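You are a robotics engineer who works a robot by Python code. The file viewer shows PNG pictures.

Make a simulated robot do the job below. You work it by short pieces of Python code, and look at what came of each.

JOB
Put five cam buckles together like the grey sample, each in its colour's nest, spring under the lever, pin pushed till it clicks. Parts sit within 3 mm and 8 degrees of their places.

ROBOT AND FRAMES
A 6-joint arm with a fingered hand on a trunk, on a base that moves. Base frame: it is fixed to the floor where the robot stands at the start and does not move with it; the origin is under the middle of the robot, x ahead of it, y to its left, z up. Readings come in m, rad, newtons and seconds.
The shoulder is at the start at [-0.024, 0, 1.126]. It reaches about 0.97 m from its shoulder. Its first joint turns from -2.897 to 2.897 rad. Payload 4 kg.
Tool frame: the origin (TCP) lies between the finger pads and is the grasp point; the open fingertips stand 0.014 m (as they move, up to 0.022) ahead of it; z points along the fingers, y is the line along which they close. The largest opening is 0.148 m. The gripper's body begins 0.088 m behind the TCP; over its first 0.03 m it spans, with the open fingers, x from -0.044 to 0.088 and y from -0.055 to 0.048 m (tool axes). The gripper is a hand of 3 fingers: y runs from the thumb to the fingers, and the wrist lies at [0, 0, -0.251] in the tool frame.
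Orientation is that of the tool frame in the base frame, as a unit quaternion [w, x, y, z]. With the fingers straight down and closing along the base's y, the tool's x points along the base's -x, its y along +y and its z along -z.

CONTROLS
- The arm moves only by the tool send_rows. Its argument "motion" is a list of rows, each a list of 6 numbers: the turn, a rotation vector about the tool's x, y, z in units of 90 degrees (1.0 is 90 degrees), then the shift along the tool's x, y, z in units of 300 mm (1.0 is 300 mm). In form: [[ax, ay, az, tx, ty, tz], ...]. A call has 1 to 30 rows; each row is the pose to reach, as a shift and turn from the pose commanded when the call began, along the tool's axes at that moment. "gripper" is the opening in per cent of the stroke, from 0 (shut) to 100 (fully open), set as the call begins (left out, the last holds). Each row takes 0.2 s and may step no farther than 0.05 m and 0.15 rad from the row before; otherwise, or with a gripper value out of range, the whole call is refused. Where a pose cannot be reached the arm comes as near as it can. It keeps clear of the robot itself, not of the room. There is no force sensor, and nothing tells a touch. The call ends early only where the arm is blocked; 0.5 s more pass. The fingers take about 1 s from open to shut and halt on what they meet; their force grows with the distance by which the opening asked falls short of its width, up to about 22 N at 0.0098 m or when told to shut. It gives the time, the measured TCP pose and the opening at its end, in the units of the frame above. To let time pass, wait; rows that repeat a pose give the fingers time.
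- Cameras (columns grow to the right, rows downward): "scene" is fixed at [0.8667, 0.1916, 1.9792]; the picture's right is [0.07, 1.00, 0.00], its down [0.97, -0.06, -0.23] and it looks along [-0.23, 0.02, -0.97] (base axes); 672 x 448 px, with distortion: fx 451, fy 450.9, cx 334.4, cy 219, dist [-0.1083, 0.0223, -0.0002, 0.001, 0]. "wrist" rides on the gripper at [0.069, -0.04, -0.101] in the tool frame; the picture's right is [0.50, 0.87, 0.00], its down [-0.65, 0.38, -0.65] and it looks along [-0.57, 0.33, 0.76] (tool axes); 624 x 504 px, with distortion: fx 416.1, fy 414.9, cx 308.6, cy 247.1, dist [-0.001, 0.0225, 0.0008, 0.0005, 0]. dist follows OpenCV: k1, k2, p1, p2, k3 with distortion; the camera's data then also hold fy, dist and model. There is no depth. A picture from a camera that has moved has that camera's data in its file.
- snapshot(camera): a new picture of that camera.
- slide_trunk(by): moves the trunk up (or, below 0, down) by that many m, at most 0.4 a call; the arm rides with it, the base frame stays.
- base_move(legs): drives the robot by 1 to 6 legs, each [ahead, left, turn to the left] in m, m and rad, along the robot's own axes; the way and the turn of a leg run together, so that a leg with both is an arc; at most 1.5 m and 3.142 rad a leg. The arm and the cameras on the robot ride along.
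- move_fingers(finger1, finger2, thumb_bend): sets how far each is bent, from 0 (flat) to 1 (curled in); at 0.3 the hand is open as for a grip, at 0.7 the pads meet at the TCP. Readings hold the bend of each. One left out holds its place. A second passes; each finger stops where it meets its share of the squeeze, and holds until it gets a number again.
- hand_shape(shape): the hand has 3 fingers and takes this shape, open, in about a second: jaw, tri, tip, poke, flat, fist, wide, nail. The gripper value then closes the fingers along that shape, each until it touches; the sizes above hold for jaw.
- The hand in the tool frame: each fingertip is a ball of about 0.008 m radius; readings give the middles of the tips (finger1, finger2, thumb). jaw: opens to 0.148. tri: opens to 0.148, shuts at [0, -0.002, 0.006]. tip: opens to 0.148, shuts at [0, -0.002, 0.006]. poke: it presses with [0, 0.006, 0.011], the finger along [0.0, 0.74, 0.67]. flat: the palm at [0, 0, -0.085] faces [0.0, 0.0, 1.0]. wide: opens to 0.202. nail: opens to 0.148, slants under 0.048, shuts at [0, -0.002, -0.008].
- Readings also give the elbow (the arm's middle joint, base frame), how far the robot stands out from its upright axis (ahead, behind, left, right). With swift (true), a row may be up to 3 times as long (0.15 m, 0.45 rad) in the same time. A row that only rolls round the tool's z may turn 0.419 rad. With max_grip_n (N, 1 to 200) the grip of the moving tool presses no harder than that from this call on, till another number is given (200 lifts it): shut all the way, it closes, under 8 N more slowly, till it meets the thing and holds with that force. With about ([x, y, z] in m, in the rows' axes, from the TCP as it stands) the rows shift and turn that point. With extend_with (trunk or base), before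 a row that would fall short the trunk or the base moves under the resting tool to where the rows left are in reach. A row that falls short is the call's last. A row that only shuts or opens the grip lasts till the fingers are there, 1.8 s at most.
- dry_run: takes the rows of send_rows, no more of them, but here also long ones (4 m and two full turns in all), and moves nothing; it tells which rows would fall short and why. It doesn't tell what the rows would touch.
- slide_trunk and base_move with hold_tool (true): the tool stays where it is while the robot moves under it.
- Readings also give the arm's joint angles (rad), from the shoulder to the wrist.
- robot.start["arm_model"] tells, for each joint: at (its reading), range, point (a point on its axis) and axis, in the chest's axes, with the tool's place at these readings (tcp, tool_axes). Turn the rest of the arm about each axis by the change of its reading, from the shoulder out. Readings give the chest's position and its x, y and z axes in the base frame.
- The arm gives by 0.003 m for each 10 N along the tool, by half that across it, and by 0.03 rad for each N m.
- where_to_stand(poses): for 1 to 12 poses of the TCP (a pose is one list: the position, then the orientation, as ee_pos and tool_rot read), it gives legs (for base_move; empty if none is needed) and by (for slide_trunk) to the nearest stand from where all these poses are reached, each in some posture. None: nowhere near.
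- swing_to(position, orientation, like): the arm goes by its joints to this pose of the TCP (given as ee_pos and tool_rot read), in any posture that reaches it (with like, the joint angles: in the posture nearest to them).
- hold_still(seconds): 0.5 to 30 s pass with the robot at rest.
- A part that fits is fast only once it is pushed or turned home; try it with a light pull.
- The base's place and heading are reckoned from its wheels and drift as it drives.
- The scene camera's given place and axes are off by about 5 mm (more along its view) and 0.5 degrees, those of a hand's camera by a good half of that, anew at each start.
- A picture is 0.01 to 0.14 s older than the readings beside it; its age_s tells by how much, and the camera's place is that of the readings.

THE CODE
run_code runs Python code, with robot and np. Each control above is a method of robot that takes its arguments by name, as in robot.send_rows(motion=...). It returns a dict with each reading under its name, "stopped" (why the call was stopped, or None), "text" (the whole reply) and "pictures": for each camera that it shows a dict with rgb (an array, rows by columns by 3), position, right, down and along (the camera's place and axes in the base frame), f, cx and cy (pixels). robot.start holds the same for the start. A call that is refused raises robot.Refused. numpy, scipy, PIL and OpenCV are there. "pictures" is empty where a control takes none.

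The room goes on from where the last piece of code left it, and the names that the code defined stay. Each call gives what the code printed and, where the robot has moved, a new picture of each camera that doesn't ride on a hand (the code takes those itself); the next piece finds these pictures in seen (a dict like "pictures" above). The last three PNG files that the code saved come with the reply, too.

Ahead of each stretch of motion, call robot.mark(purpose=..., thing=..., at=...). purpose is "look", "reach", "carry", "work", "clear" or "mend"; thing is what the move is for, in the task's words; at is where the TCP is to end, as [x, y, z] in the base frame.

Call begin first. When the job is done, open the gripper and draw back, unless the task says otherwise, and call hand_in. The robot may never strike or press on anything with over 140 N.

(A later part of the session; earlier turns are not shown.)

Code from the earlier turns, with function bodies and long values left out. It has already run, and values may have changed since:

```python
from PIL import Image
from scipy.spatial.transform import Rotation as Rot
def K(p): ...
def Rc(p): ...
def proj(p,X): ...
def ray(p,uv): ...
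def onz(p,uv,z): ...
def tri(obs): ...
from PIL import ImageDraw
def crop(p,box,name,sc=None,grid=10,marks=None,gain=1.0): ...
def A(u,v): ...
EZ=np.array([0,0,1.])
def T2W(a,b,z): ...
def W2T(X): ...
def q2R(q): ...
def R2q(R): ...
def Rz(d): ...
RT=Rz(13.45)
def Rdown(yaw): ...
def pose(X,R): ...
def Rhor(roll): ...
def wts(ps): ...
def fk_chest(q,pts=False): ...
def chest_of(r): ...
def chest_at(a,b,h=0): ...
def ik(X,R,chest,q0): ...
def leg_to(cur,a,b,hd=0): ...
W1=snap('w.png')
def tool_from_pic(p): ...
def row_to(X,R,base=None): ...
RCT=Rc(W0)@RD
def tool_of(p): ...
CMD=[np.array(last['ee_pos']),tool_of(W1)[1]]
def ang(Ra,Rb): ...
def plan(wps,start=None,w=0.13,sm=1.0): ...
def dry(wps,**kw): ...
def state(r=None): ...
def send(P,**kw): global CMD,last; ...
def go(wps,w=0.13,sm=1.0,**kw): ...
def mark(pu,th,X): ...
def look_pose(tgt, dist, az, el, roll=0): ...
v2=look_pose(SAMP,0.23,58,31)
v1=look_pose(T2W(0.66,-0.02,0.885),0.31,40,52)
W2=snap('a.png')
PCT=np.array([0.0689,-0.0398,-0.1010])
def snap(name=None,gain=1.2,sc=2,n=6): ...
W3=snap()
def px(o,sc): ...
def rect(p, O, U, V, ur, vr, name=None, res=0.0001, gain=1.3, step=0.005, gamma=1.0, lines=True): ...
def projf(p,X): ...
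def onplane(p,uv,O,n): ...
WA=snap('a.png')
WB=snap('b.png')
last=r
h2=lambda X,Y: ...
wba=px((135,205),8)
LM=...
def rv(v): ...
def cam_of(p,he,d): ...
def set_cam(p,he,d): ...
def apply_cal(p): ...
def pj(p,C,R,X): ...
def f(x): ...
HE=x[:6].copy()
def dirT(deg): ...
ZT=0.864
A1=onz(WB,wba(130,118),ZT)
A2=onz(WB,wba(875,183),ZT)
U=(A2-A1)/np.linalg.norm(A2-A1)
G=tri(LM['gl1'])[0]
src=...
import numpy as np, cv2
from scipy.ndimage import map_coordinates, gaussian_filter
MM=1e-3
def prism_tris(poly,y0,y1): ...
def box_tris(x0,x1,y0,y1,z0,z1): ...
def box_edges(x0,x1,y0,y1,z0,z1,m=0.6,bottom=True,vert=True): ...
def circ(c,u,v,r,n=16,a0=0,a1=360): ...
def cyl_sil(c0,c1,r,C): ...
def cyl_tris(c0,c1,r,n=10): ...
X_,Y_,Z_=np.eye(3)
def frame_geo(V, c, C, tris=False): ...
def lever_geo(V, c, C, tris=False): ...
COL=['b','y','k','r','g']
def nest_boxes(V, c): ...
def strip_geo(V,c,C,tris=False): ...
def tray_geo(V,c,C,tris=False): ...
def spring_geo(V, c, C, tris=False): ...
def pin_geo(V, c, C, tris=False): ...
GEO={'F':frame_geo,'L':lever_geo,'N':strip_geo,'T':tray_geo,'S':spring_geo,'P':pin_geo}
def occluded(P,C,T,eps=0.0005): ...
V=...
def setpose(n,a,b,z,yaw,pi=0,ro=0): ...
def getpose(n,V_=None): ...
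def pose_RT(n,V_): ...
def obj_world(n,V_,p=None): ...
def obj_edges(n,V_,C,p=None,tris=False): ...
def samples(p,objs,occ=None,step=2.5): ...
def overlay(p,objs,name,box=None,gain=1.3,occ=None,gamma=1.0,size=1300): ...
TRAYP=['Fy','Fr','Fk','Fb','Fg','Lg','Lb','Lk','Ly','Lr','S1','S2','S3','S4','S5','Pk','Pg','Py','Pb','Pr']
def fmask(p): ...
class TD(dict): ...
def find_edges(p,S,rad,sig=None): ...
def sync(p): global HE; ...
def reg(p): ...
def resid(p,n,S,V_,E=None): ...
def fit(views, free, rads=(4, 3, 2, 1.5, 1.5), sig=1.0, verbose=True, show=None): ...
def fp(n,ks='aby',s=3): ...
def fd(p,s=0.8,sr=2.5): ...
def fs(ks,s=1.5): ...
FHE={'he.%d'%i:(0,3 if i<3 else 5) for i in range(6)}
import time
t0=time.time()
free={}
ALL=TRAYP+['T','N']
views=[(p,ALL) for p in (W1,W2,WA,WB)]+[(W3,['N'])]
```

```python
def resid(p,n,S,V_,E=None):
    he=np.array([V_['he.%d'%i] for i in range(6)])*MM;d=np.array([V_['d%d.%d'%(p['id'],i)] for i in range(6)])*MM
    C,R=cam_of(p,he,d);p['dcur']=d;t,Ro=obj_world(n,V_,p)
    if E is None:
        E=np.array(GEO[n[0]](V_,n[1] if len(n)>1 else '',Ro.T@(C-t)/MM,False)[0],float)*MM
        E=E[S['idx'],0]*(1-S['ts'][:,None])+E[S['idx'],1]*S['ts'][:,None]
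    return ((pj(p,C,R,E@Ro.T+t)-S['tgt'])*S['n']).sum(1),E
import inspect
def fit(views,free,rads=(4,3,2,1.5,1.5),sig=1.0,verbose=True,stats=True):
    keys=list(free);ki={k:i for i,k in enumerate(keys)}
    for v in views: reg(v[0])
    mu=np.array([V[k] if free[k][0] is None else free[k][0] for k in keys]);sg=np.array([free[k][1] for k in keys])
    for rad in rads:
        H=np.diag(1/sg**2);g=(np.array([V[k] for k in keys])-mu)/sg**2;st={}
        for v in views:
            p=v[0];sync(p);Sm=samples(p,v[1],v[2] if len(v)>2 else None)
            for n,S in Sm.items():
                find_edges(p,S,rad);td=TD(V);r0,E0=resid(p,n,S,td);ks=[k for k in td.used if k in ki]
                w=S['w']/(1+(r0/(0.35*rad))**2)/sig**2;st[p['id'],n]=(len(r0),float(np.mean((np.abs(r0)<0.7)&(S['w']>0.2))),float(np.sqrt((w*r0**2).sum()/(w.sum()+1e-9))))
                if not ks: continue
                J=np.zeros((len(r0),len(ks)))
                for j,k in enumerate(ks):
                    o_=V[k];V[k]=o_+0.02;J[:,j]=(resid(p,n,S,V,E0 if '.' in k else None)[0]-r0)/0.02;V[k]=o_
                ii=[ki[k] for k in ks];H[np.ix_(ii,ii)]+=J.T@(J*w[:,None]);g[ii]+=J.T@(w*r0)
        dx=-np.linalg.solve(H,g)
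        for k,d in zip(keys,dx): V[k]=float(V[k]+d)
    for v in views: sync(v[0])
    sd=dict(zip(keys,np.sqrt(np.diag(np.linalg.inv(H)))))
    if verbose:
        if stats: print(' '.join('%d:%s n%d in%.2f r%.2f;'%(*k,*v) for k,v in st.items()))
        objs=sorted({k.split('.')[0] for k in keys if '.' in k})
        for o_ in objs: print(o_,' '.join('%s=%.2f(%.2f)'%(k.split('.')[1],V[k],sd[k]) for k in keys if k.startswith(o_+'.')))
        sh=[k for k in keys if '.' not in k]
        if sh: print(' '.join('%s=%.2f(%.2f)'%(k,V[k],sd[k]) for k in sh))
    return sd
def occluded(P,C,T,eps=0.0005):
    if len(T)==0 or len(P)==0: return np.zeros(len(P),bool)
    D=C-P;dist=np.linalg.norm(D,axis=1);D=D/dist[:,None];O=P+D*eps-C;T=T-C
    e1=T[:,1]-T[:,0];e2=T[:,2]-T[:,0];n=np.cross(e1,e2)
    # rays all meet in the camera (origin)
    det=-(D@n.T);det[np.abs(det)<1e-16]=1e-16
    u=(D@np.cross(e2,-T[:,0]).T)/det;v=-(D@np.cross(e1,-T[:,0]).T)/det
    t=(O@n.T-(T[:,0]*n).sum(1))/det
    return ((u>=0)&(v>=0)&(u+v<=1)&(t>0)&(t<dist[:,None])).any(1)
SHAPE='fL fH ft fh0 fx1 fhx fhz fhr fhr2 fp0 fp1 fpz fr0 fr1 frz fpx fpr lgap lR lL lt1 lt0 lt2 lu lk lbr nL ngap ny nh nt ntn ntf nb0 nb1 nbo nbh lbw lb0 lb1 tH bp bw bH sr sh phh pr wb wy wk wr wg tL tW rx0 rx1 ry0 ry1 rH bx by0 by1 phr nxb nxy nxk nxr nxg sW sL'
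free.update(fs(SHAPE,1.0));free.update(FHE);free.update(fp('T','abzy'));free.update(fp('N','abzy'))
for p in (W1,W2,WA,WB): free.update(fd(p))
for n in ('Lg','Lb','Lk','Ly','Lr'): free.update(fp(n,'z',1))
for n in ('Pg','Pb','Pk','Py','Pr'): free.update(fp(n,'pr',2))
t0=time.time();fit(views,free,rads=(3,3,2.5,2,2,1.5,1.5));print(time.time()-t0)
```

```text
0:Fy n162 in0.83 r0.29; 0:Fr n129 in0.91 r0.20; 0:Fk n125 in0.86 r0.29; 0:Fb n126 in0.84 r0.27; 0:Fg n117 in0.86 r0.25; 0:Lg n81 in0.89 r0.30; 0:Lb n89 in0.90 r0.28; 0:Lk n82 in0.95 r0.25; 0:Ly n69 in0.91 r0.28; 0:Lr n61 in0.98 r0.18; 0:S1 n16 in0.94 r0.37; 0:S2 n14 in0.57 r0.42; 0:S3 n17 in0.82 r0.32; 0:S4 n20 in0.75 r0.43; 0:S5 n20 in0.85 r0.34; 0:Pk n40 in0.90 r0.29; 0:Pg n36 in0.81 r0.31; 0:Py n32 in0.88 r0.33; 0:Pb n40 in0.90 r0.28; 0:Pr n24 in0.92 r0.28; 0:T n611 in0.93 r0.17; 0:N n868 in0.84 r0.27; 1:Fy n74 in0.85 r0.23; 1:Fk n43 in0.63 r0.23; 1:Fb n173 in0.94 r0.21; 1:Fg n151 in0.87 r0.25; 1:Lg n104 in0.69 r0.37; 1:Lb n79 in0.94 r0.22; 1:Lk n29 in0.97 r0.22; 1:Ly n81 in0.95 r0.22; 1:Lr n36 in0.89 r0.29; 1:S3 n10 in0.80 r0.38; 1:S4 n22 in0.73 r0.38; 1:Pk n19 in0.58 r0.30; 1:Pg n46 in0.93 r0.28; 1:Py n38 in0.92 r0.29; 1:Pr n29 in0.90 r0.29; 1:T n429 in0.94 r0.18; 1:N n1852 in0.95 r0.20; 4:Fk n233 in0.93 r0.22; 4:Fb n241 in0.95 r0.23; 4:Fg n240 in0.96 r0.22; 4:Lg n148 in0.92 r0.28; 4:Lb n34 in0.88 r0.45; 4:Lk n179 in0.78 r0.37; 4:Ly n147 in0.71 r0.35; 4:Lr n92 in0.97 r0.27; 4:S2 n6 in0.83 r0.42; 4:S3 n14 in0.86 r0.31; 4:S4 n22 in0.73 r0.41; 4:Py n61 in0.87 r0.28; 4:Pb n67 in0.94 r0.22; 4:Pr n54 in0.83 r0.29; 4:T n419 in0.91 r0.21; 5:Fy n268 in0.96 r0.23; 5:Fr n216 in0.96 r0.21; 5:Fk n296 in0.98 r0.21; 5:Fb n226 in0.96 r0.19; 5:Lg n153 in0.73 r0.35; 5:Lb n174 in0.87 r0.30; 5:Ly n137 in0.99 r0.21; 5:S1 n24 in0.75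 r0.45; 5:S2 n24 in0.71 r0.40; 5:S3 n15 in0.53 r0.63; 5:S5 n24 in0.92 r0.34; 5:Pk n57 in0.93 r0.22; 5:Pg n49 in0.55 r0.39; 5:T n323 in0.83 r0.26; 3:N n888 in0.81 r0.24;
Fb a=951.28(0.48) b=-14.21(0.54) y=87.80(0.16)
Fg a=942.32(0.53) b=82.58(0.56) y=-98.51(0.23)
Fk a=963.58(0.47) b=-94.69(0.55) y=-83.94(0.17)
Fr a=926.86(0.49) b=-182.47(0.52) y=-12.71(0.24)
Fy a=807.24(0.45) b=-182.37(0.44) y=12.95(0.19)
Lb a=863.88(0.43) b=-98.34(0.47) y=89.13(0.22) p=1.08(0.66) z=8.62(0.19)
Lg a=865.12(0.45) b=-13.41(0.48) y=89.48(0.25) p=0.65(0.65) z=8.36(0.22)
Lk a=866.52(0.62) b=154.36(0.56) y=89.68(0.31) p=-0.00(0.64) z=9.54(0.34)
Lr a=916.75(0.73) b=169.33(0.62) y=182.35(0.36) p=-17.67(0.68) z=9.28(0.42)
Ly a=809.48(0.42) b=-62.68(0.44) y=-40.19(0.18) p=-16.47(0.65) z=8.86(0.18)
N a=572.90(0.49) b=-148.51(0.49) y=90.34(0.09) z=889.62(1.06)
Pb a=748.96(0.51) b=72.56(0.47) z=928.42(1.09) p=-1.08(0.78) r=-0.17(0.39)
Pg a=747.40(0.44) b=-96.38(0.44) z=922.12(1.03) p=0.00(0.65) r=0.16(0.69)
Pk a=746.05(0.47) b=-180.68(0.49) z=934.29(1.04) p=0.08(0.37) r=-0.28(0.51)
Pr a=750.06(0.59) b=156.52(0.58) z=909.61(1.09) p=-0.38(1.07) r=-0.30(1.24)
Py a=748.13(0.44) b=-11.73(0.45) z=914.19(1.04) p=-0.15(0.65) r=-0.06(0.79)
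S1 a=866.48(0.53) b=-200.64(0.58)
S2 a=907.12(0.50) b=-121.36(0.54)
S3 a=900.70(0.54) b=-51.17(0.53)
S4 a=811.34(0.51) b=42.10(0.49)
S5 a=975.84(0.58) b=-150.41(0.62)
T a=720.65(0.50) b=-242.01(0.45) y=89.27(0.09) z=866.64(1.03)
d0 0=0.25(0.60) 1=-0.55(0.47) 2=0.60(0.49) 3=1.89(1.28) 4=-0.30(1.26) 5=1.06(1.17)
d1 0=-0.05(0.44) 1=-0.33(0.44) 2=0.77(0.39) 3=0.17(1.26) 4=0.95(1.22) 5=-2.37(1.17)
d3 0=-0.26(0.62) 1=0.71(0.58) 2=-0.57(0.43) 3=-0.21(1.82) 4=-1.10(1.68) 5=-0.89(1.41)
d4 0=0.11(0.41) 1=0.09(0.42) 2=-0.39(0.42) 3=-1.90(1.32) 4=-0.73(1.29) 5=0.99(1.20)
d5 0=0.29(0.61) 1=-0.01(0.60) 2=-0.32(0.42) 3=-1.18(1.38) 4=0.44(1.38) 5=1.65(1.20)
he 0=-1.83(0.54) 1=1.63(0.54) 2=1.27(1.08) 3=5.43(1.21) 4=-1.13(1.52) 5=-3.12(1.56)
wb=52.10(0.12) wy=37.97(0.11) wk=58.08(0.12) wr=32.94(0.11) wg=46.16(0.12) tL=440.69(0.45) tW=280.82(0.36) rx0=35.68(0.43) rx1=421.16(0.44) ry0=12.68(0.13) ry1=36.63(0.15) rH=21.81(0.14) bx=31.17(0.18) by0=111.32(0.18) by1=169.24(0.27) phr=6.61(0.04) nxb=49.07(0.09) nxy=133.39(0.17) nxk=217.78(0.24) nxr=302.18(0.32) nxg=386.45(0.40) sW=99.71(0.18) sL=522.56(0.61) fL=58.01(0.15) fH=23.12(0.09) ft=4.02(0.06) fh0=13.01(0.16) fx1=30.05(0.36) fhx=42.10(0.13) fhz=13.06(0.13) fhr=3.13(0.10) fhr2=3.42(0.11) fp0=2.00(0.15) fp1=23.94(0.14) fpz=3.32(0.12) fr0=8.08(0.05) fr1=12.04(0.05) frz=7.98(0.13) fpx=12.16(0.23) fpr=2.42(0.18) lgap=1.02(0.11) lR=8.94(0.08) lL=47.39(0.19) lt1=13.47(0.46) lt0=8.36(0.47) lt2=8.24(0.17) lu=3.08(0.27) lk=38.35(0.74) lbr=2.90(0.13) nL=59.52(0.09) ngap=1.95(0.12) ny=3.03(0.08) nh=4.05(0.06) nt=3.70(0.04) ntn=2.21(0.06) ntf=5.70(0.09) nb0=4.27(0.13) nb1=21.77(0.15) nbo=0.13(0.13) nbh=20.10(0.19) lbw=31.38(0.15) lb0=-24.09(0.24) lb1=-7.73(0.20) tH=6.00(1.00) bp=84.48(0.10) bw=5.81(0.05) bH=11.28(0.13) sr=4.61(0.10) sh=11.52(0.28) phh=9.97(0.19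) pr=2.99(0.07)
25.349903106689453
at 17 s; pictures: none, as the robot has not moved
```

```python
def cam_tool():
    return PCT+HE[:3],rv(HE[3:])@RCT
def tray_(p,uv):
    n=cv2.undistortPoints(np.array([[uv]],float),K(p),np.array(p['dist'],float)).reshape(2);C,R=cam_tool();d=R.T@np.array([n[0],n[1],1]);return C,d/np.linalg.norm(d)
FE=[np.array([.866,.5,0]),np.array([-.866,.5,0]),np.array([0,-1.,0])]
def onfinger(uv,i,off):
    C,d=tray_(WB,uv);e=FE[i];t=np.cross(EZ,e);t=t*np.sign(t@C);X=C+d*(off-C@t)/(d@t);return round(X@e*1000,1),round(X[2]*1000,1)
for off in (0.009,0.010):
  print('thumb DIP',onfinger(h2(240,276),2,off),'f1 DIP',onfinger(h2(1058,234),0,off),'thumb PIP',onfinger(h2(-12,388),2,off),'f1 PIP',onfinger(h2(1262,388),0,off))
  print('open DIP',onfinger(h2(-8,166),2,off),onfinger(h2(1250,163),0,off))
def fing_rect(p,i,name):
    C,R=cam_tool();q=dict(p);q['position']=C;q['right'],q['down'],q['along']=R
    return rect(q,np.zeros(3),FE[i],-EZ,(0.02,0.1),(-0.025,0.07),name,res=0.0001,gain=1.8)
fing_rect(WB,0,'a.png');fing_rect(WB,2,'b.png')
```

```text
thumb DIP (np.float64(53.2), np.float64(-13.5)) f1 DIP (np.float64(61.4), np.float64(-12.4)) thumb PIP (np.float64(63.1), np.float64(-43.2)) f1 PIP (np.float64(64.3), np.float64(-44.6))
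open DIP (np.float64(77.4), np.float64(-13.9)) (np.float64(78.3), np.float64(-15.4))
thumb DIP (np.float64(52.9), np.float64(-15.0)) f1 DIP (np.float64(61.1), np.float64(-13.9)) thumb PIP (np.float64(62.7), np.float64(-44.2)) f1 PIP (np.float64(63.9), np.float64(-45.6))
open DIP (np.float64(76.7), np.float64(-15.4)) (np.float64(77.6), np.float64(-16.8))
at 17 s; pictures: a.png, b.png
```

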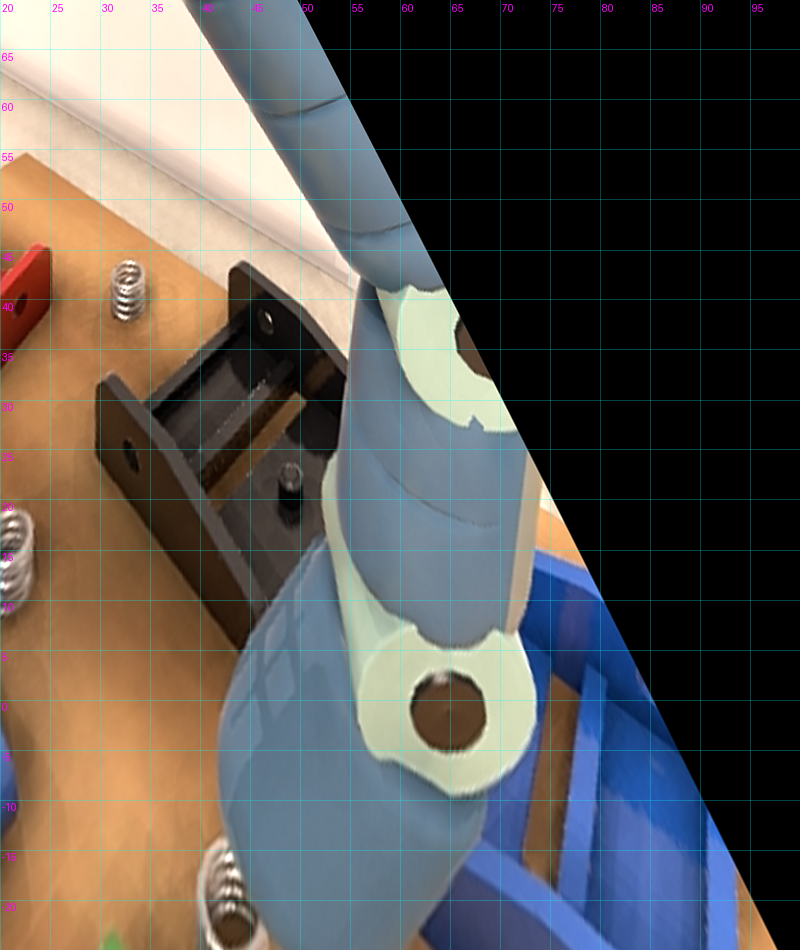

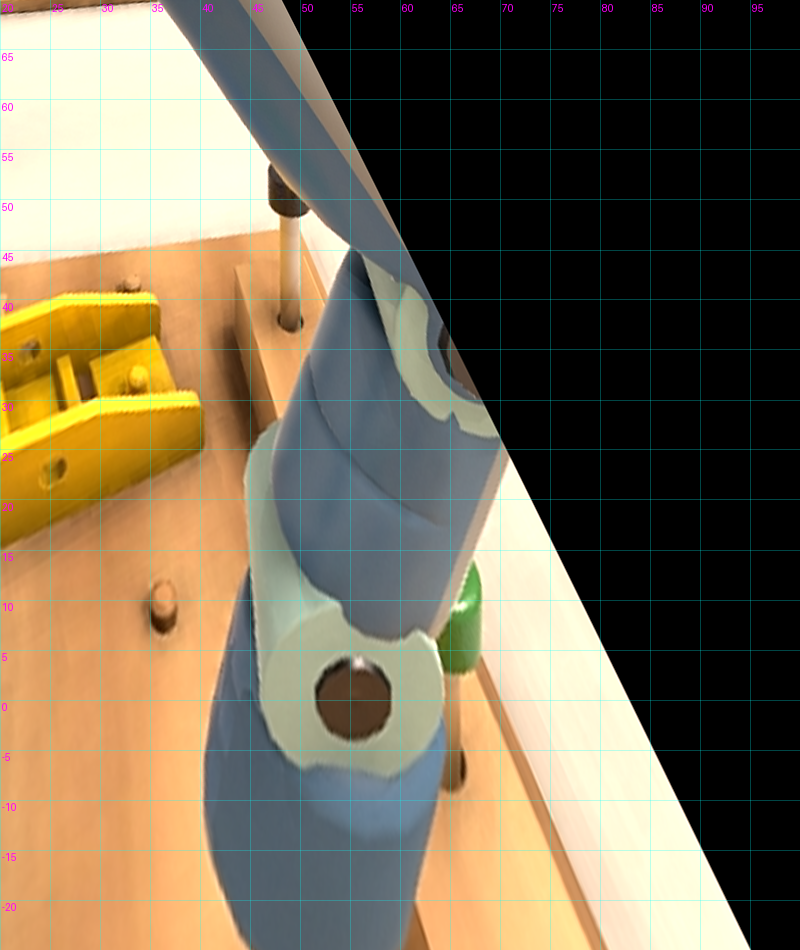

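```python
def objW(n):
    return obj_world(n,V)
def frame_grasp(c,x=36,side=1,h=17.5,yoff=4.4):
    # thumb outside the wall on the given side, fingers inside; returns tool pose in the frame's own axes
    y=-side*np.array([0,1.,0]);z=np.array([0,0,-1.]);R=np.column_stack([np.cross(y,z),y,z])
    return np.array([x-29,side*(V['w'+c]/2-2-yoff),h+6])*MM,R
def comp(A,B): return A[0]+A[1]@B[0],A[1]@B[1]
def inv(A): return -A[1].T@A[0],A[1].T
def up(P,dz,v=None): return (P[0]+EZ*dz,P[1]) if v is None else (P[0]+EZ*dz,P[1],v)
Gy=frame_grasp('y');G=comp(objW('Fy'),Gy);print(W2T(G[0]))
go([up(G,0.03)],gripper=15)
WC=snap('a.png');print(last['fingertips'])
```

```text
[ 0.8112 -0.1685  0.8901]
t 19.6 T [ 0.8109 -0.1698  0.9192] err mm [-0.4 -1.2 -0.9] rot err 0.0034 gap 0.0217 bend [0.64, 0.64, 0.64] q [0.204, 0.733, 0.0, 1.335, 0.031, 0.944, 1.08] stop None
pic 6 6 tool [ 0.8092 -0.1711  0.9198]
[[0.0164, 0.0087, 0.0068], [-0.0151, 0.0091, 0.006], [0.0005, -0.0188, 0.0063]]
at 20 s; pictures: scene, a.png
```

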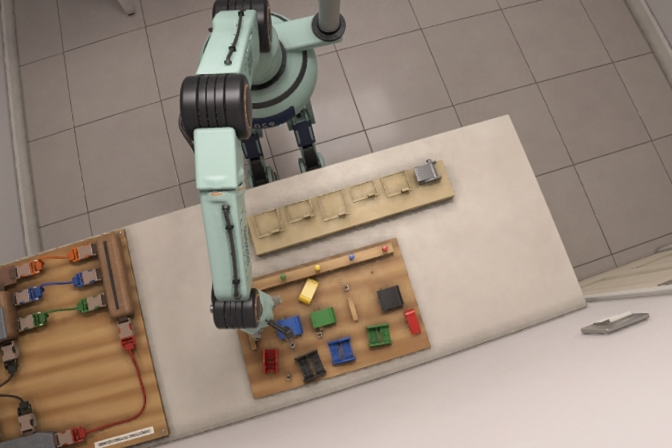

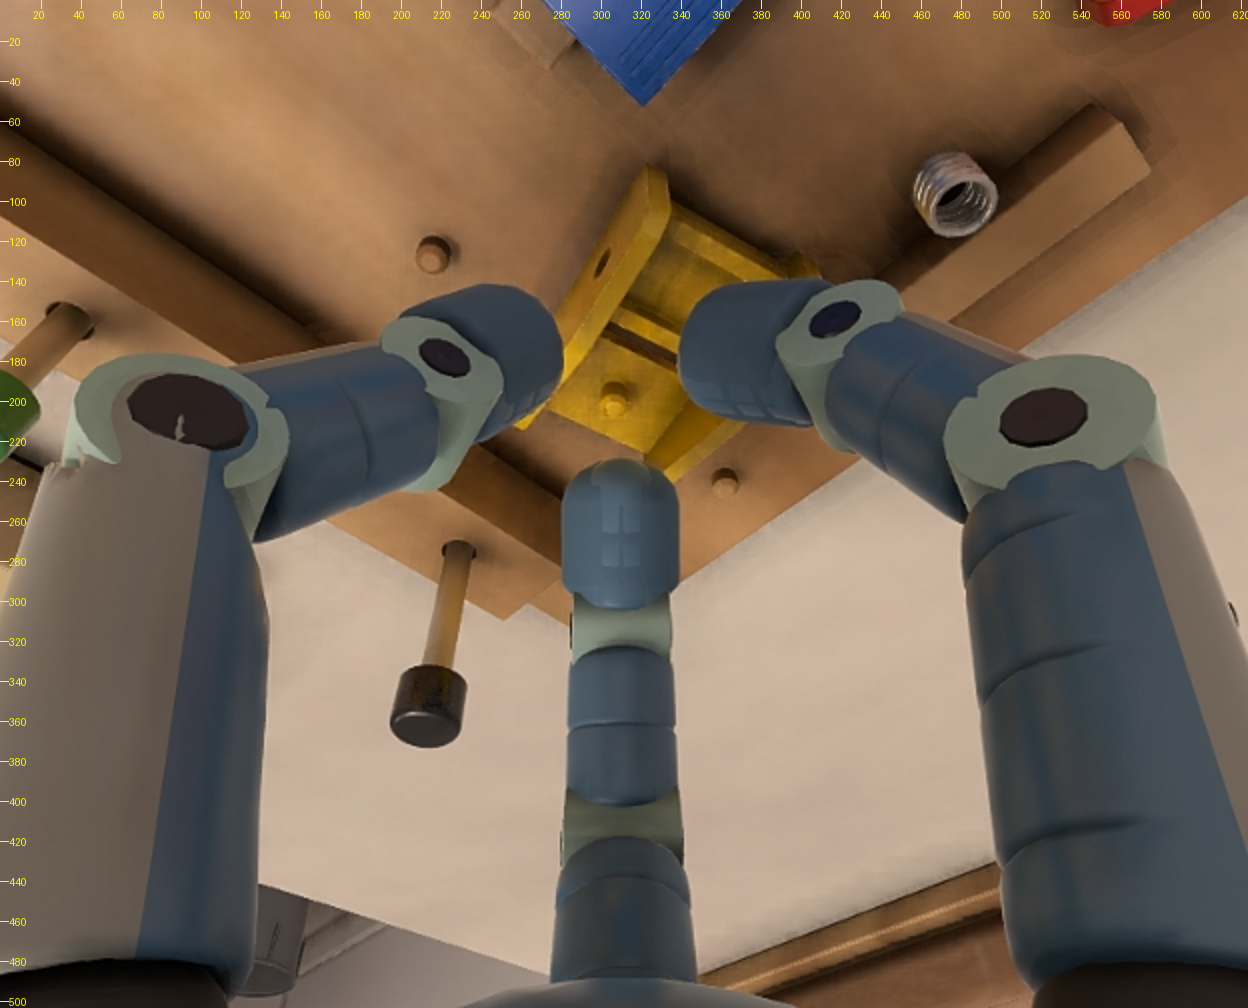

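```python
def true_tool(p): return p['X']+p['d'][:3],p['R']@rv(p['d'][3:])
def report(p):
    X,R=true_tool(p)
    print('true-cmd mm',(W2T(X-CMD[0])*1e3).round(2),'rot(table axes) mrad',(W2T(Rot.from_matrix(R@CMD[1].T).as_rotvec())*1e3).round(1),'| true-cam',(W2T(p['d'][:3])*1e3).round(2),'| true-read',(W2T(X-p['ee'])*1e3).round(2))
def locate(p,objs,occ=None,extra=None,rads=(6,4,3,2,1.5),stats=True,s=1.0,sr=3):
    reg(p);fr=fd(p,s,sr);fr.update(extra or {});fit([(p,objs,occ)],fr,rads=rads,stats=stats);report(p)
locate(WC,['Fy','T','Lb','Pk','S1','Pg'])
overlay(WC,['Fy','T','Lb','Pk','S1','Pg'],'a.png',(150,30,600,380))
print('thumb DIP',onfinger(h2(445,358),2,.0095),'f1 DIP',onfinger(h2(835,320),0,.0095),'thumb PIP',onfinger(h2(188,412),2,.0105),'f1 PIP',onfinger(h2(1043,417),0,.0105))
```

```text
6:Fy n296 in0.90 r0.28; 6:T n239 in0.79 r0.35; 6:Lb n48 in0.52 r0.32; 6:Pk n96 in0.74 r0.40; 6:S1 n43 in0.56 r0.50; 6:Pg n44 in0.91 r0.35;
d6 0=0.24(0.05) 1=2.05(0.06) 2=0.41(0.07) 3=1.09(1.08) 4=-1.74(1.17) 5=2.11(0.63)
true-cmd mm [-1.3  -0.66  0.11] rot(table axes) mrad [ 1.3 -0.3 -5.5] | true-cam [0.71 1.94 0.41] | true-read [-0.91  0.56  1.05]
thumb DIP (np.float64(29.2), np.float64(-12.1)) f1 DIP (np.float64(36.6), np.float64(-9.7)) thumb PIP (np.float64(49.6), np.float64(-38.9)) f1 PIP (np.float64(49.8), np.float64(-40.2))
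at 20 s; pictures: a.png
```

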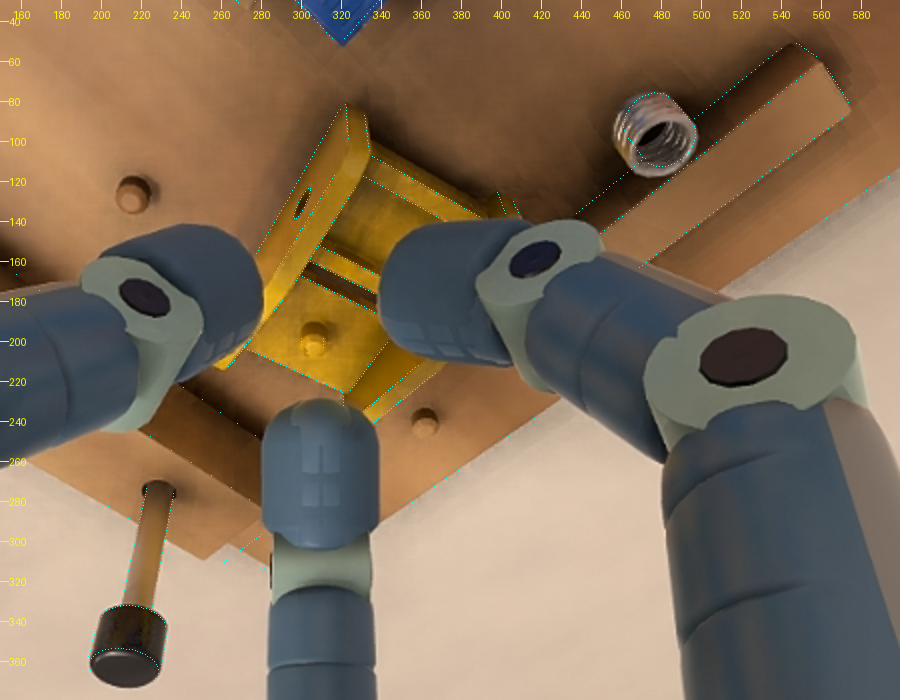

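```python
ERR=[np.zeros(3),np.eye(3)]
def set_err(p,k=1.0):
    X,R=true_tool(p);ERR[0]=(X-CMD[0])*k;ERR[1]=rv(Rot.from_matrix(R@CMD[1].T).as_rotvec()*k)
def cor(P,v=None):
    o=(P[0]-ERR[0],ERR[1].T@P[1]);return o if v is None else o+(v,)
def grip(g,**kw):
    r=send([(CMD[0].copy(),CMD[1].copy())],gripper=g,**kw);print(r['fingertips']);return r
set_err(WC)
go([cor(G,0.012)])
grip(0)
WD=snap('a.png')
locate(WD,['T','Lb','Pk','S1','Pg'],['Fy'],extra=None)
fit([(WD,['Fy'],['T'])],fp('Fy','abzypr',2))
```

```text
t 20.8 T [ 0.8118 -0.1696  0.8907] err mm [-0.7 -1.7  0.7] rot err 0.0064 gap 0.0218 bend [0.64, 0.64, 0.64] q [0.201, 0.78, 0.0, 1.333, 0.031, 0.897, 1.08] stop None
t 21.7 T [ 0.8122 -0.1697  0.8898] err mm [-0.3 -1.8 -0.2] rot err 0.0064 gap 0.0055 bend [0.69, 0.69, 0.68] q [0.201, 0.782, 0.0, 1.333, 0.031, 0.897, 1.08] stop None
[[0.0081, 0.0051, 0.006], [-0.0077, 0.0048, 0.0061], [0.0001, -0.0133, 0.0068]]
pic 7 6 tool [ 0.81   -0.1691  0.8913]
7:T n265 in0.25 r0.75; 7:Lb n83 in0.59 r0.47; 7:Pk n114 in0.75 r0.37; 7:S1 n47 in0.40 r0.58;
d7 0=0.87(0.05) 1=0.15(0.07) 2=-1.59(0.09) 3=-0.29(1.20) 4=-4.01(1.32) 5=3.61(0.73)
true-cmd mm [-1.7  -1.3  -0.29] rot(table axes) mrad [ -0.1   2.2 -11.2] | true-cam [ 0.88 -0.06 -1.59] | true-read [-1.36  0.49 -0.06]
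7:Fy n246 in0.57 r0.44;
Fy a=808.63(0.19) b=-182.53(0.21) z=0.75(0.27) y=13.91(0.19) p=-3.70(0.40) r=-0.29(0.24)
at 22 s; pictures: scene, a.png
```

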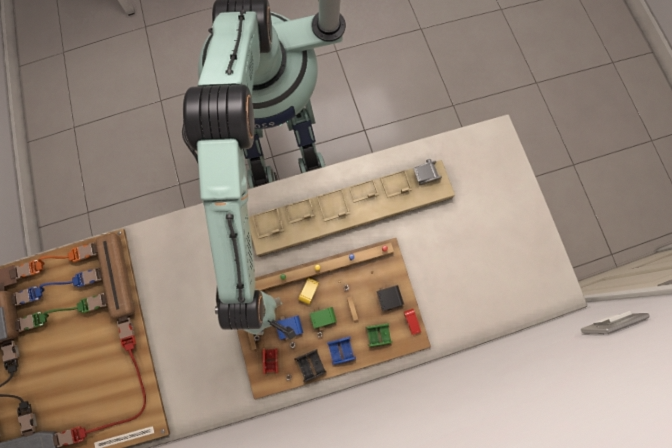

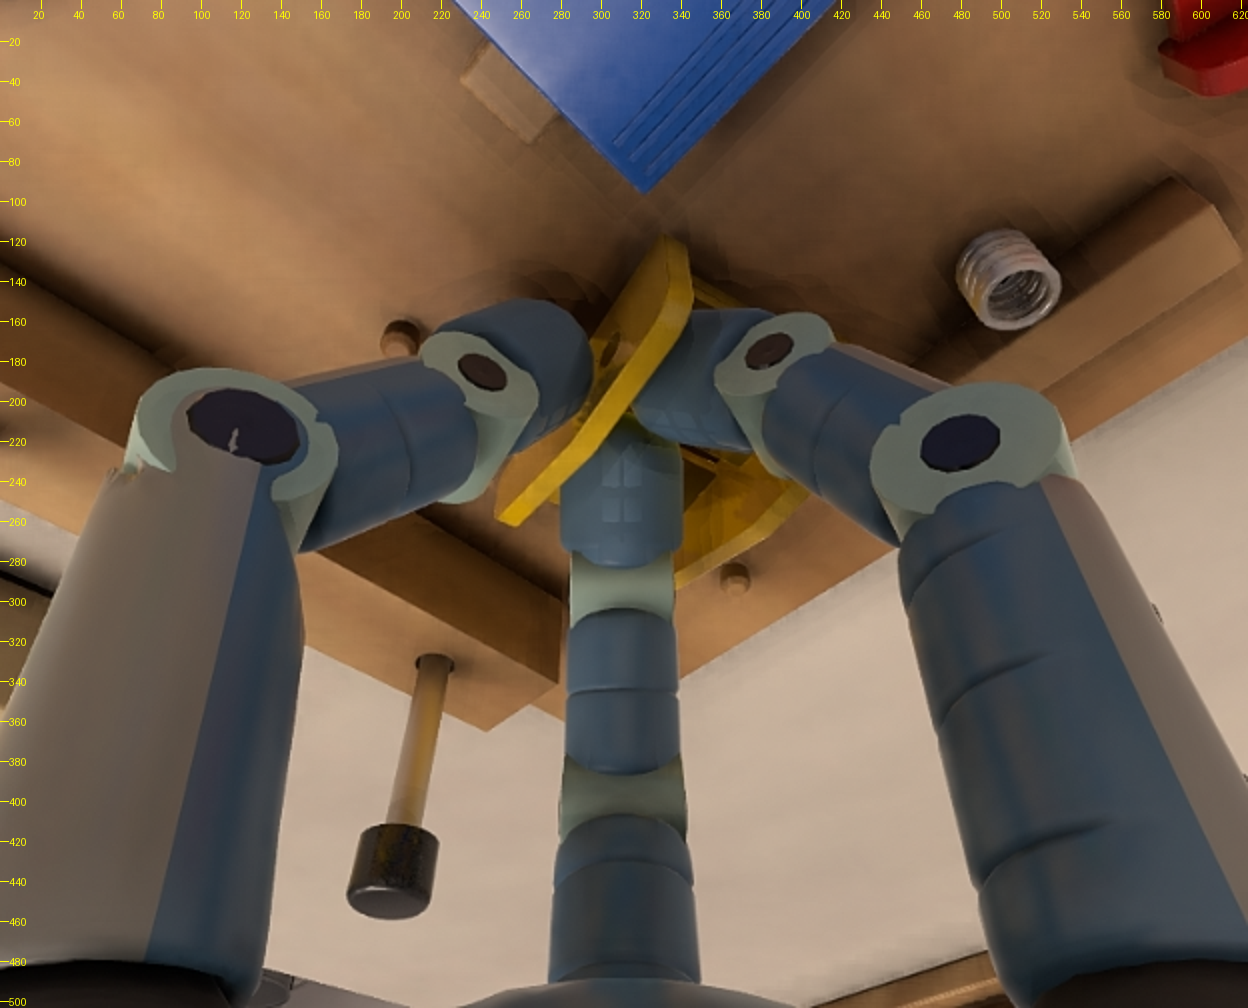

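```python
fr=fd(WD,1,4);fr.update(fp('Fy','abzypr',2))
fit([(WD,['T','Lb','Pk','S1','Fr','Fy'])],fr,rads=(6,4,3,2,2,1.5));report(WD)
overlay(WD,['Fy','T','Lb','Pk','S1','Fr'],'a.png',(150,0,624,470),gain=1.6)
overlay(WD,['Fy'],'b.png',(230,100,430,310),gain=1.8)
```

```text
7:T n268 in0.71 r0.33; 7:Lb n86 in0.42 r0.40; 7:Pk n115 in0.77 r0.40; 7:S1 n47 in0.55 r0.49; 7:Fr n28 in0.43 r0.69; 7:Fy n234 in0.68 r0.38;
Fy a=808.72(0.18) b=-183.12(0.18) z=-0.10(0.25) y=13.54(0.21) p=-3.83(0.44) r=-1.15(0.22)
d7 0=1.07(0.03) 1=0.66(0.05) 2=-1.33(0.06) 3=-2.80(1.19) 4=-0.88(0.94) 5=-1.31(0.62)
true-cmd mm [-1.38 -0.85 -0.03] rot(table axes) mrad [-1.9 -1.4 -6.3] | true-cam [ 1.2   0.4  -1.33] | true-read [-1.05  0.95  0.2 ]
at 22 s; pictures: a.png, b.png
```

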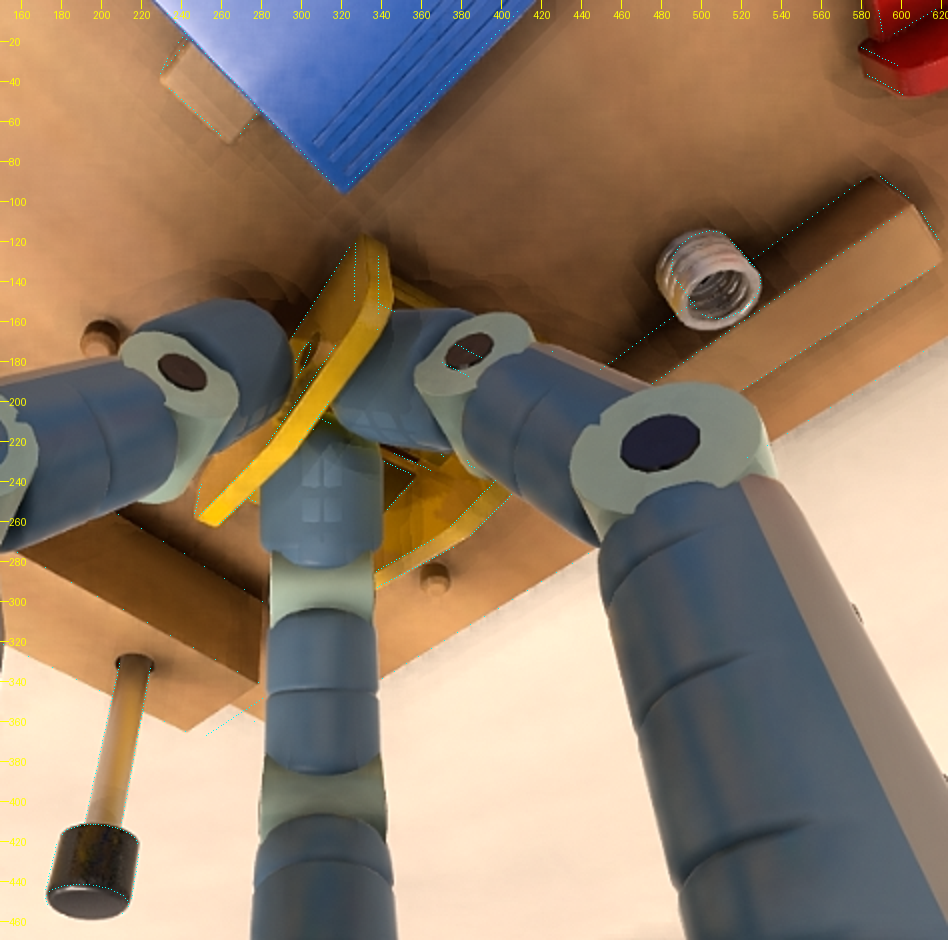

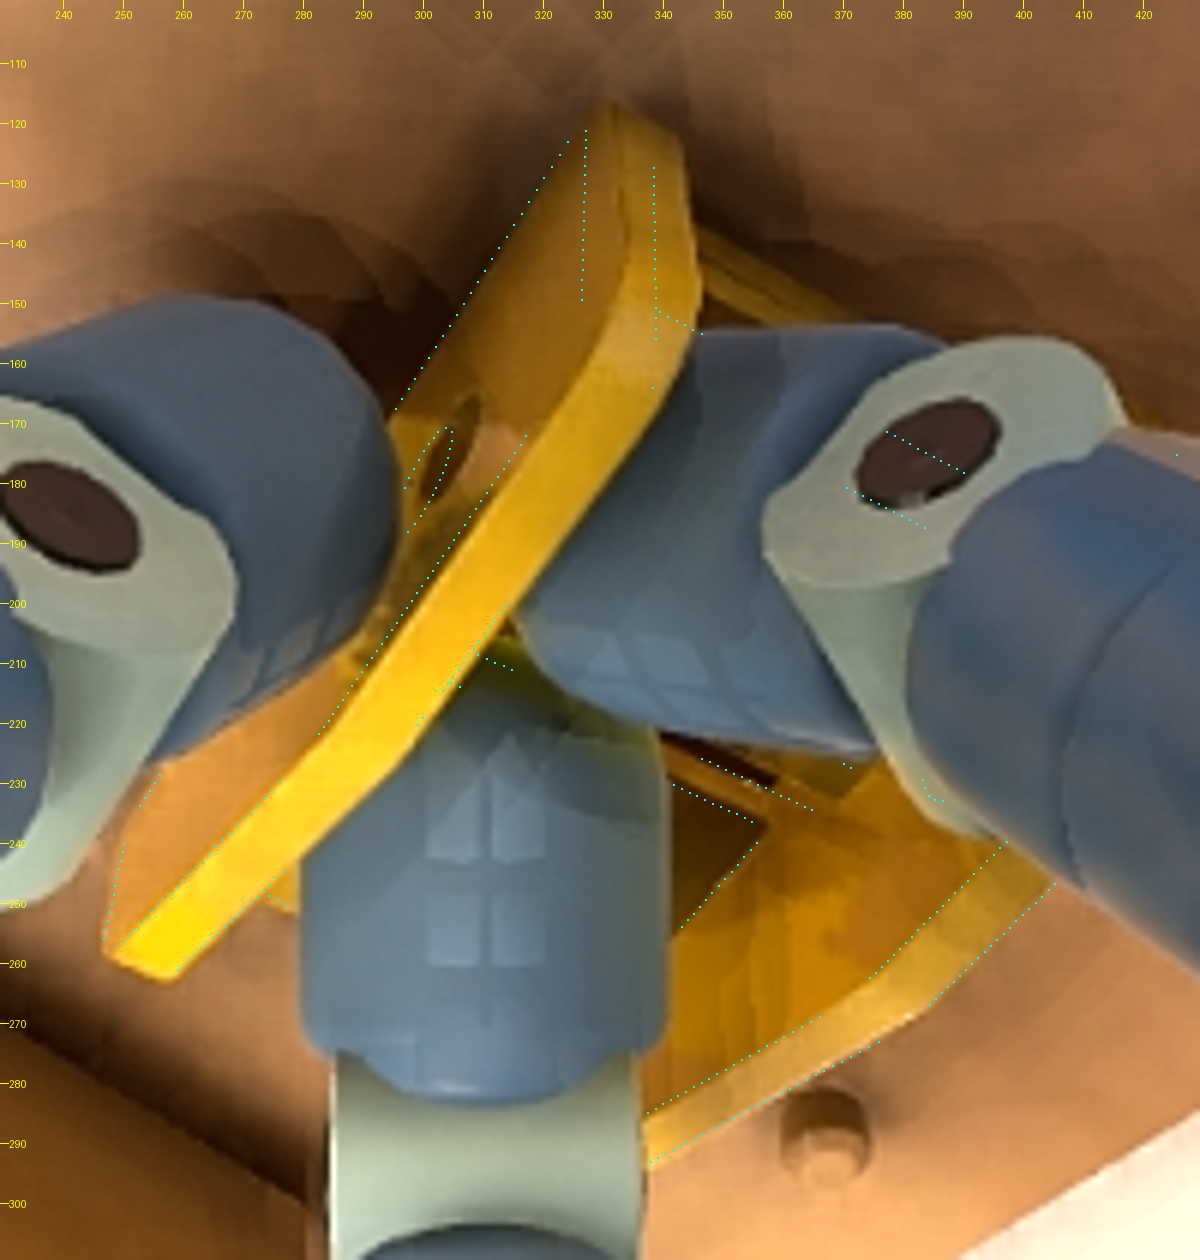

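```python
def score(p,objs,occ=None):
    Sm=samples(p,objs,occ);tot=0;n_=0
    for n,S in Sm.items():
        find_edges(p,S,1.5);tot+=(S['w']*np.exp(-S['off']**2/(2*0.6**2))).sum();n_+=len(S['w'])
    return tot/(n_+10)
def multi(p,n,ks,sp,occ=None,N=8,s=3,rads=(6,4,3,2,1.5),extra=None,seed=0):
    rng=np.random.default_rng(seed);keys=[n+'.'+k for k in ks];v0=np.array([V[k] for k in keys]);res=[]
    sp=np.broadcast_to(sp,len(keys));s=np.broadcast_to(s,len(keys))
    for i in range(N):
        for k,v in zip(keys,v0+(i>0)*rng.normal(size=len(keys))*sp): V[k]=float(v)
        try: fit([(p,[n],occ)],{k:(m,s_) for k,m,s_ in zip(keys,v0,s)},rads=rads,verbose=False);res.append((score(p,[n],occ),np.array([V[k] for k in keys])))
        except Exception as e: print(e)
    res.sort(key=lambda r:-r[0])
    for k,v in zip(keys,res[0][1]): V[k]=float(v)
    print(n,'scores',[round(r[0],2) for r in res],'->',getpose(n).round(2))
setpose('Fy',807.24,-182.37,0,12.95)
multi(WD,'Fy','abzypr',1.0,['T'])
overlay(WD,['Fy'],'b.png',(230,100,430,310),gain=1.8,size=900)
W2['cmd']=v1;W3['cmd']=v2;WA['cmd']=(T2W(0.77,0.08,0.99),Rdown(-30));WB['cmd']=(T2W(0.84,-0.06,0.975),Rdown(-100));WC['cmd']=up(G,0.03);WD['cmd']=(CMD[0].copy(),CMD[1].copy())
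for p in (W2,W3,WA,WB,WC,WD):
    X,R=true_tool(p);print(W2T(X),(W2T(X-p['cmd'][0])*1e3).round(2),(W2T(Rot.from_matrix(R@p['cmd'][1].T).as_rotvec())*1e3).round(1),' cam-cmd',(W2T(p['X']-p['cmd'][0])*1e3).round(2),(W2T(Rot.from_matrix(p['R']@p['cmd'][1].T).as_rotvec())*1e3).round(1))
```

```text
Fy scores [np.float64(0.76), np.float64(0.75), np.float64(0.55), np.float64(0.54), np.float64(0.53), np.float64(0.51), np.float64(0.42), np.float64(0.39)] -> [ 809.56 -182.68    0.29   12.04   -0.14   -0.18]
[ 0.5676 -0.0962  1.0245] [-2.66 -1.67  1.08] [-3.   2.3 -1.5]  cam-cmd [-2.53 -1.36  0.31] [-2.7  1.3 -3.9]
[0.5533 0.2399 0.9503] [-1.6  -0.16 -0.98] [-6.4 -1.4 -3.2]  cam-cmd [-1.51 -0.9  -0.41] [-6.9 -0.3 -4. ]
[0.7688 0.0789 0.9902] [-1.18 -1.13  0.25] [-3.1  1.7 -2. ]  cam-cmd [-1.31 -1.19  0.64] [-4.4  3.3 -1. ]
[ 0.8385 -0.0606  0.9753] [-1.53 -0.64  0.28] [ 1.7 -5.2  0.8]  cam-cmd [-1.8  -0.56  0.6 ] [ 1.4 -4.   2.4]
[ 0.8099 -0.1692  0.9202] [-1.3  -0.66  0.11] [ 1.3 -0.3 -5.5]  cam-cmd [-2.  -2.6 -0.3] [ 0.6 -2.2 -3.4]
[ 0.8112 -0.1687  0.89  ] [-1.38 -0.85 -0.03] [-1.9 -1.4 -6.3]  cam-cmd [-2.58 -1.24  1.3 ] [ 1.  -1.7 -7.6]
at 22 s; pictures: b.png
```

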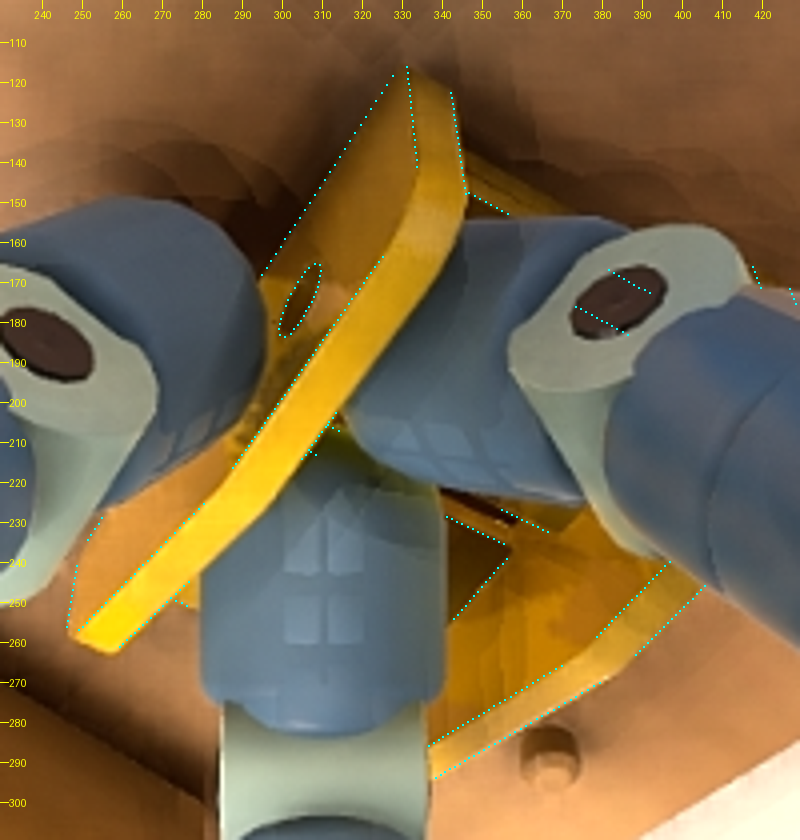

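```python
def set_from(n,P):
    e=Rot.from_matrix(P[1]).as_euler('ZYX',degrees=True);setpose(n,*(P[0]/MM),*e)
def hold(n,p):
    Pw=obj_world(n,V);T_=true_tool(p);V.pop(n+'.on',None);V[n+'.held']=1;set_from(n,comp(inv(T_),Pw))
def unhold(n,T_):
    P=comp(T_,pose_RT(n,V));V.pop(n+'.held');set_from(n,(RT.T@P[0],RT.T@P[1]))
def nest_pose(c):
    return comp(objW('N'),(np.array([V['nx'+c],-(V['ny']+(V['w'+c]+V['ngap'])/2),0])*MM,np.eye(3)))
def tool_for(n,Pw): return comp(Pw,inv(pose_RT(n,V)))
_snap=snap
def snap(name=None,**kw):
    p=_snap(name,**kw);p['cmd']=(CMD[0].copy(),CMD[1].copy())
    # start from the commanded pose plus the last known offset
    X=CMD[0]+ERR[0];R=ERR[1]@CMD[1]
    if np.linalg.norm(X-p['X'])<0.0035: d=np.r_[0.7*(X-p['X']),0.3*Rot.from_matrix(p['R'].T@R).as_rotvec()]
    else: d=np.zeros(6)
    set_cam(p,HE,d);reg(p);return p
hold('Fy',WD);print(getpose('Fy'))
ERR=[T2W(-1.6e-3,-0.8e-3,0),np.eye(3)]
Tn=tool_for('Fy',nest_pose('y'));print(W2T(Tn[0]))
mark('carry','yellow buckle frame',Tn[0])
here=(CMD[0].copy(),CMD[1].copy())
pre=(Tn[0]+T2W(-0.002,0,0.008),Tn[1])
go([up(here,0.02,0.015),(here[0]+T2W(0,0.005,0.08),here[1],0.03),cor((Tn[0]+T2W(0.03,-0.02,0.06),Tn[1]),0.035),cor(up(pre,0.025),0.025),cor(pre,0.012)])
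WE=snap('a.png')
```

```text
[  -4.6877   13.1737   23.1122    0.8672    0.1076 -179.9853]
[ 0.5818 -0.0105  0.9127]
t 26.0 T [ 0.5808 -0.0115  0.9182] err mm [-0.7 -1.8 -2.5] rot err 0.0065 gap 0.0051 bend [0.71, 0.7, 0.67] q [-0.082, 0.244, 0.0, 2.297, -0.042, 0.464, 0.052] stop None
pic 8 6 tool [ 0.5809 -0.012   0.9205]
at 26 s; pictures: scene, a.png
```

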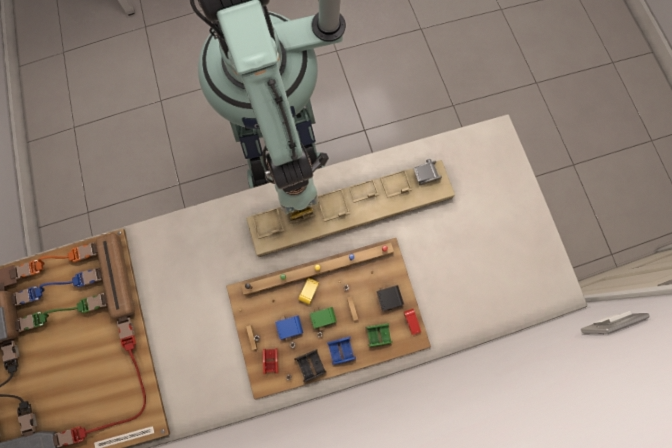

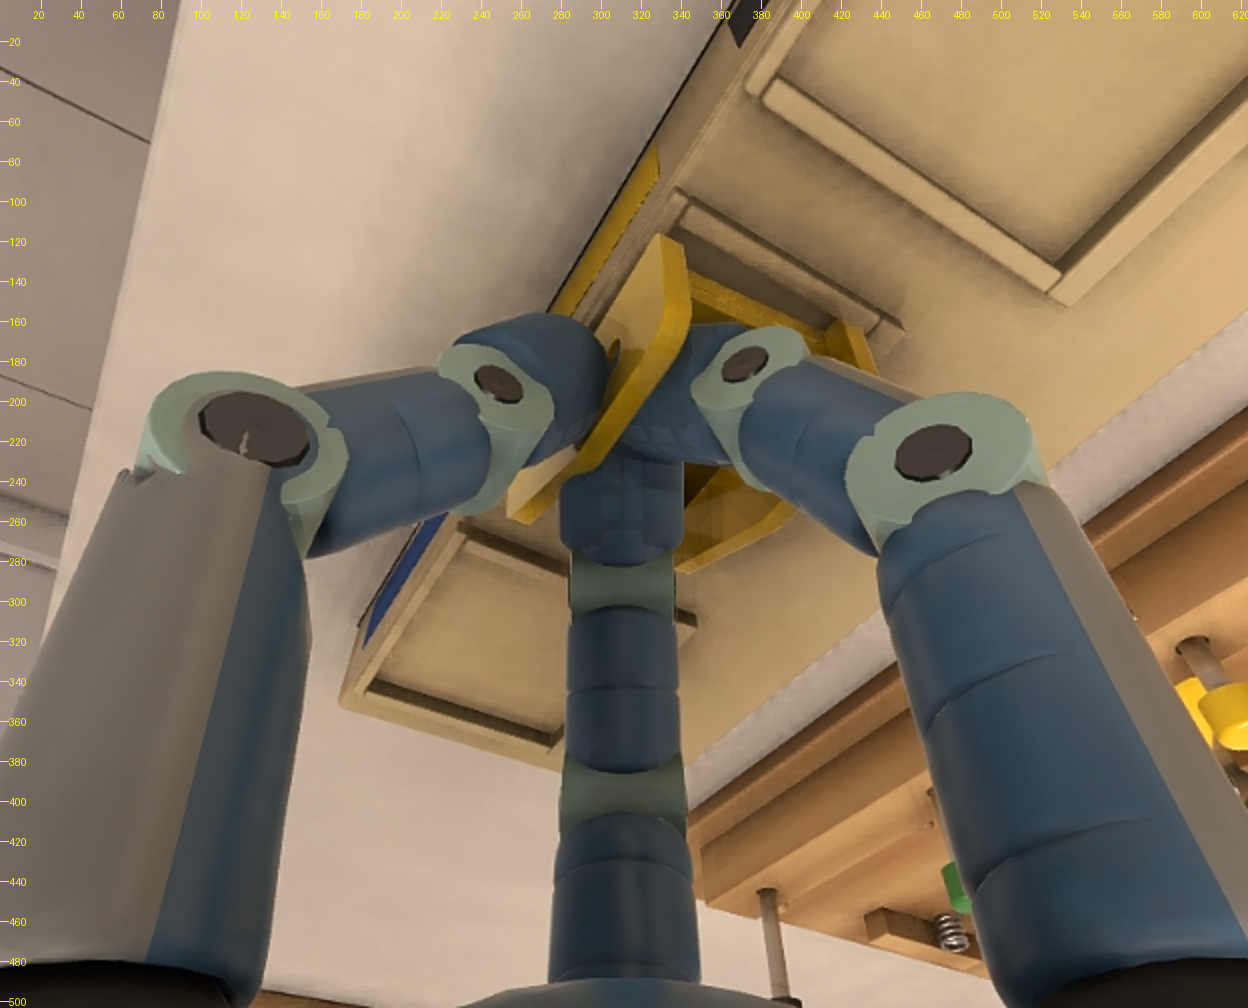

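```python
print(last['fingertips'])
multi(WE,'Fy','abzypr',[1,1,1,2,2,3],None,N=12,s=5)
locate(WE,['N','T','Pk','Py'],['Fy'])
overlay(WE,['Fy','N'],'a.png',(160,20,560,400),gain=1.4)
def rel(n,p,target):
    P=comp(true_tool(p),pose_RT(n,V)) if n+'.held' in V else obj_world(n,V)
    D=comp(inv(target),P);print(n,'vs place: xyz mm',(D[0]/MM).round(2),'yaw,pitch,roll',Rot.from_matrix(D[1]).as_euler('ZYX',degrees=True).round(2));return D
rel('Fy',WE,nest_pose('y'))
```

```text
[[0.0049, 0.0028, 0.0047], [-0.0068, 0.0043, 0.0048], [-0.0006, -0.0109, 0.0051]]
Fy scores [np.float64(0.78), np.float64(0.78), np.float64(0.78), np.float64(0.76), np.float64(0.7), np.float64(0.55), np.float64(0.38), np.float64(0.36), np.float64(0.35), np.float64(0.35), np.float64(0.33), np.float64(0.24)] -> [  -2.34   12.99   22.9    -2.09    5.22 -176.24]
8:N n971 in0.69 r0.36; 8:T n222 in0.81 r0.30; 8:Pk n26 in0.92 r0.27; 8:Py n40 in0.50 r0.49;
d8 0=-1.93(0.05) 1=1.30(0.03) 2=-0.28(0.07) 3=0.46(0.49) 4=-0.41(0.47) 5=0.11(0.32)
true-cmd mm [-2.14 -0.54 -0.47] rot(table axes) mrad [-4.6 -2.3 -1. ] | true-cam [-1.58  1.71 -0.28] | true-read [-1.47  1.22  2.06]
Fy vs place: xyz mm [2.51 2.7  7.78] yaw,pitch,roll [ 2.92 -4.84  3.64]
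at 26 s; pictures: a.png
```

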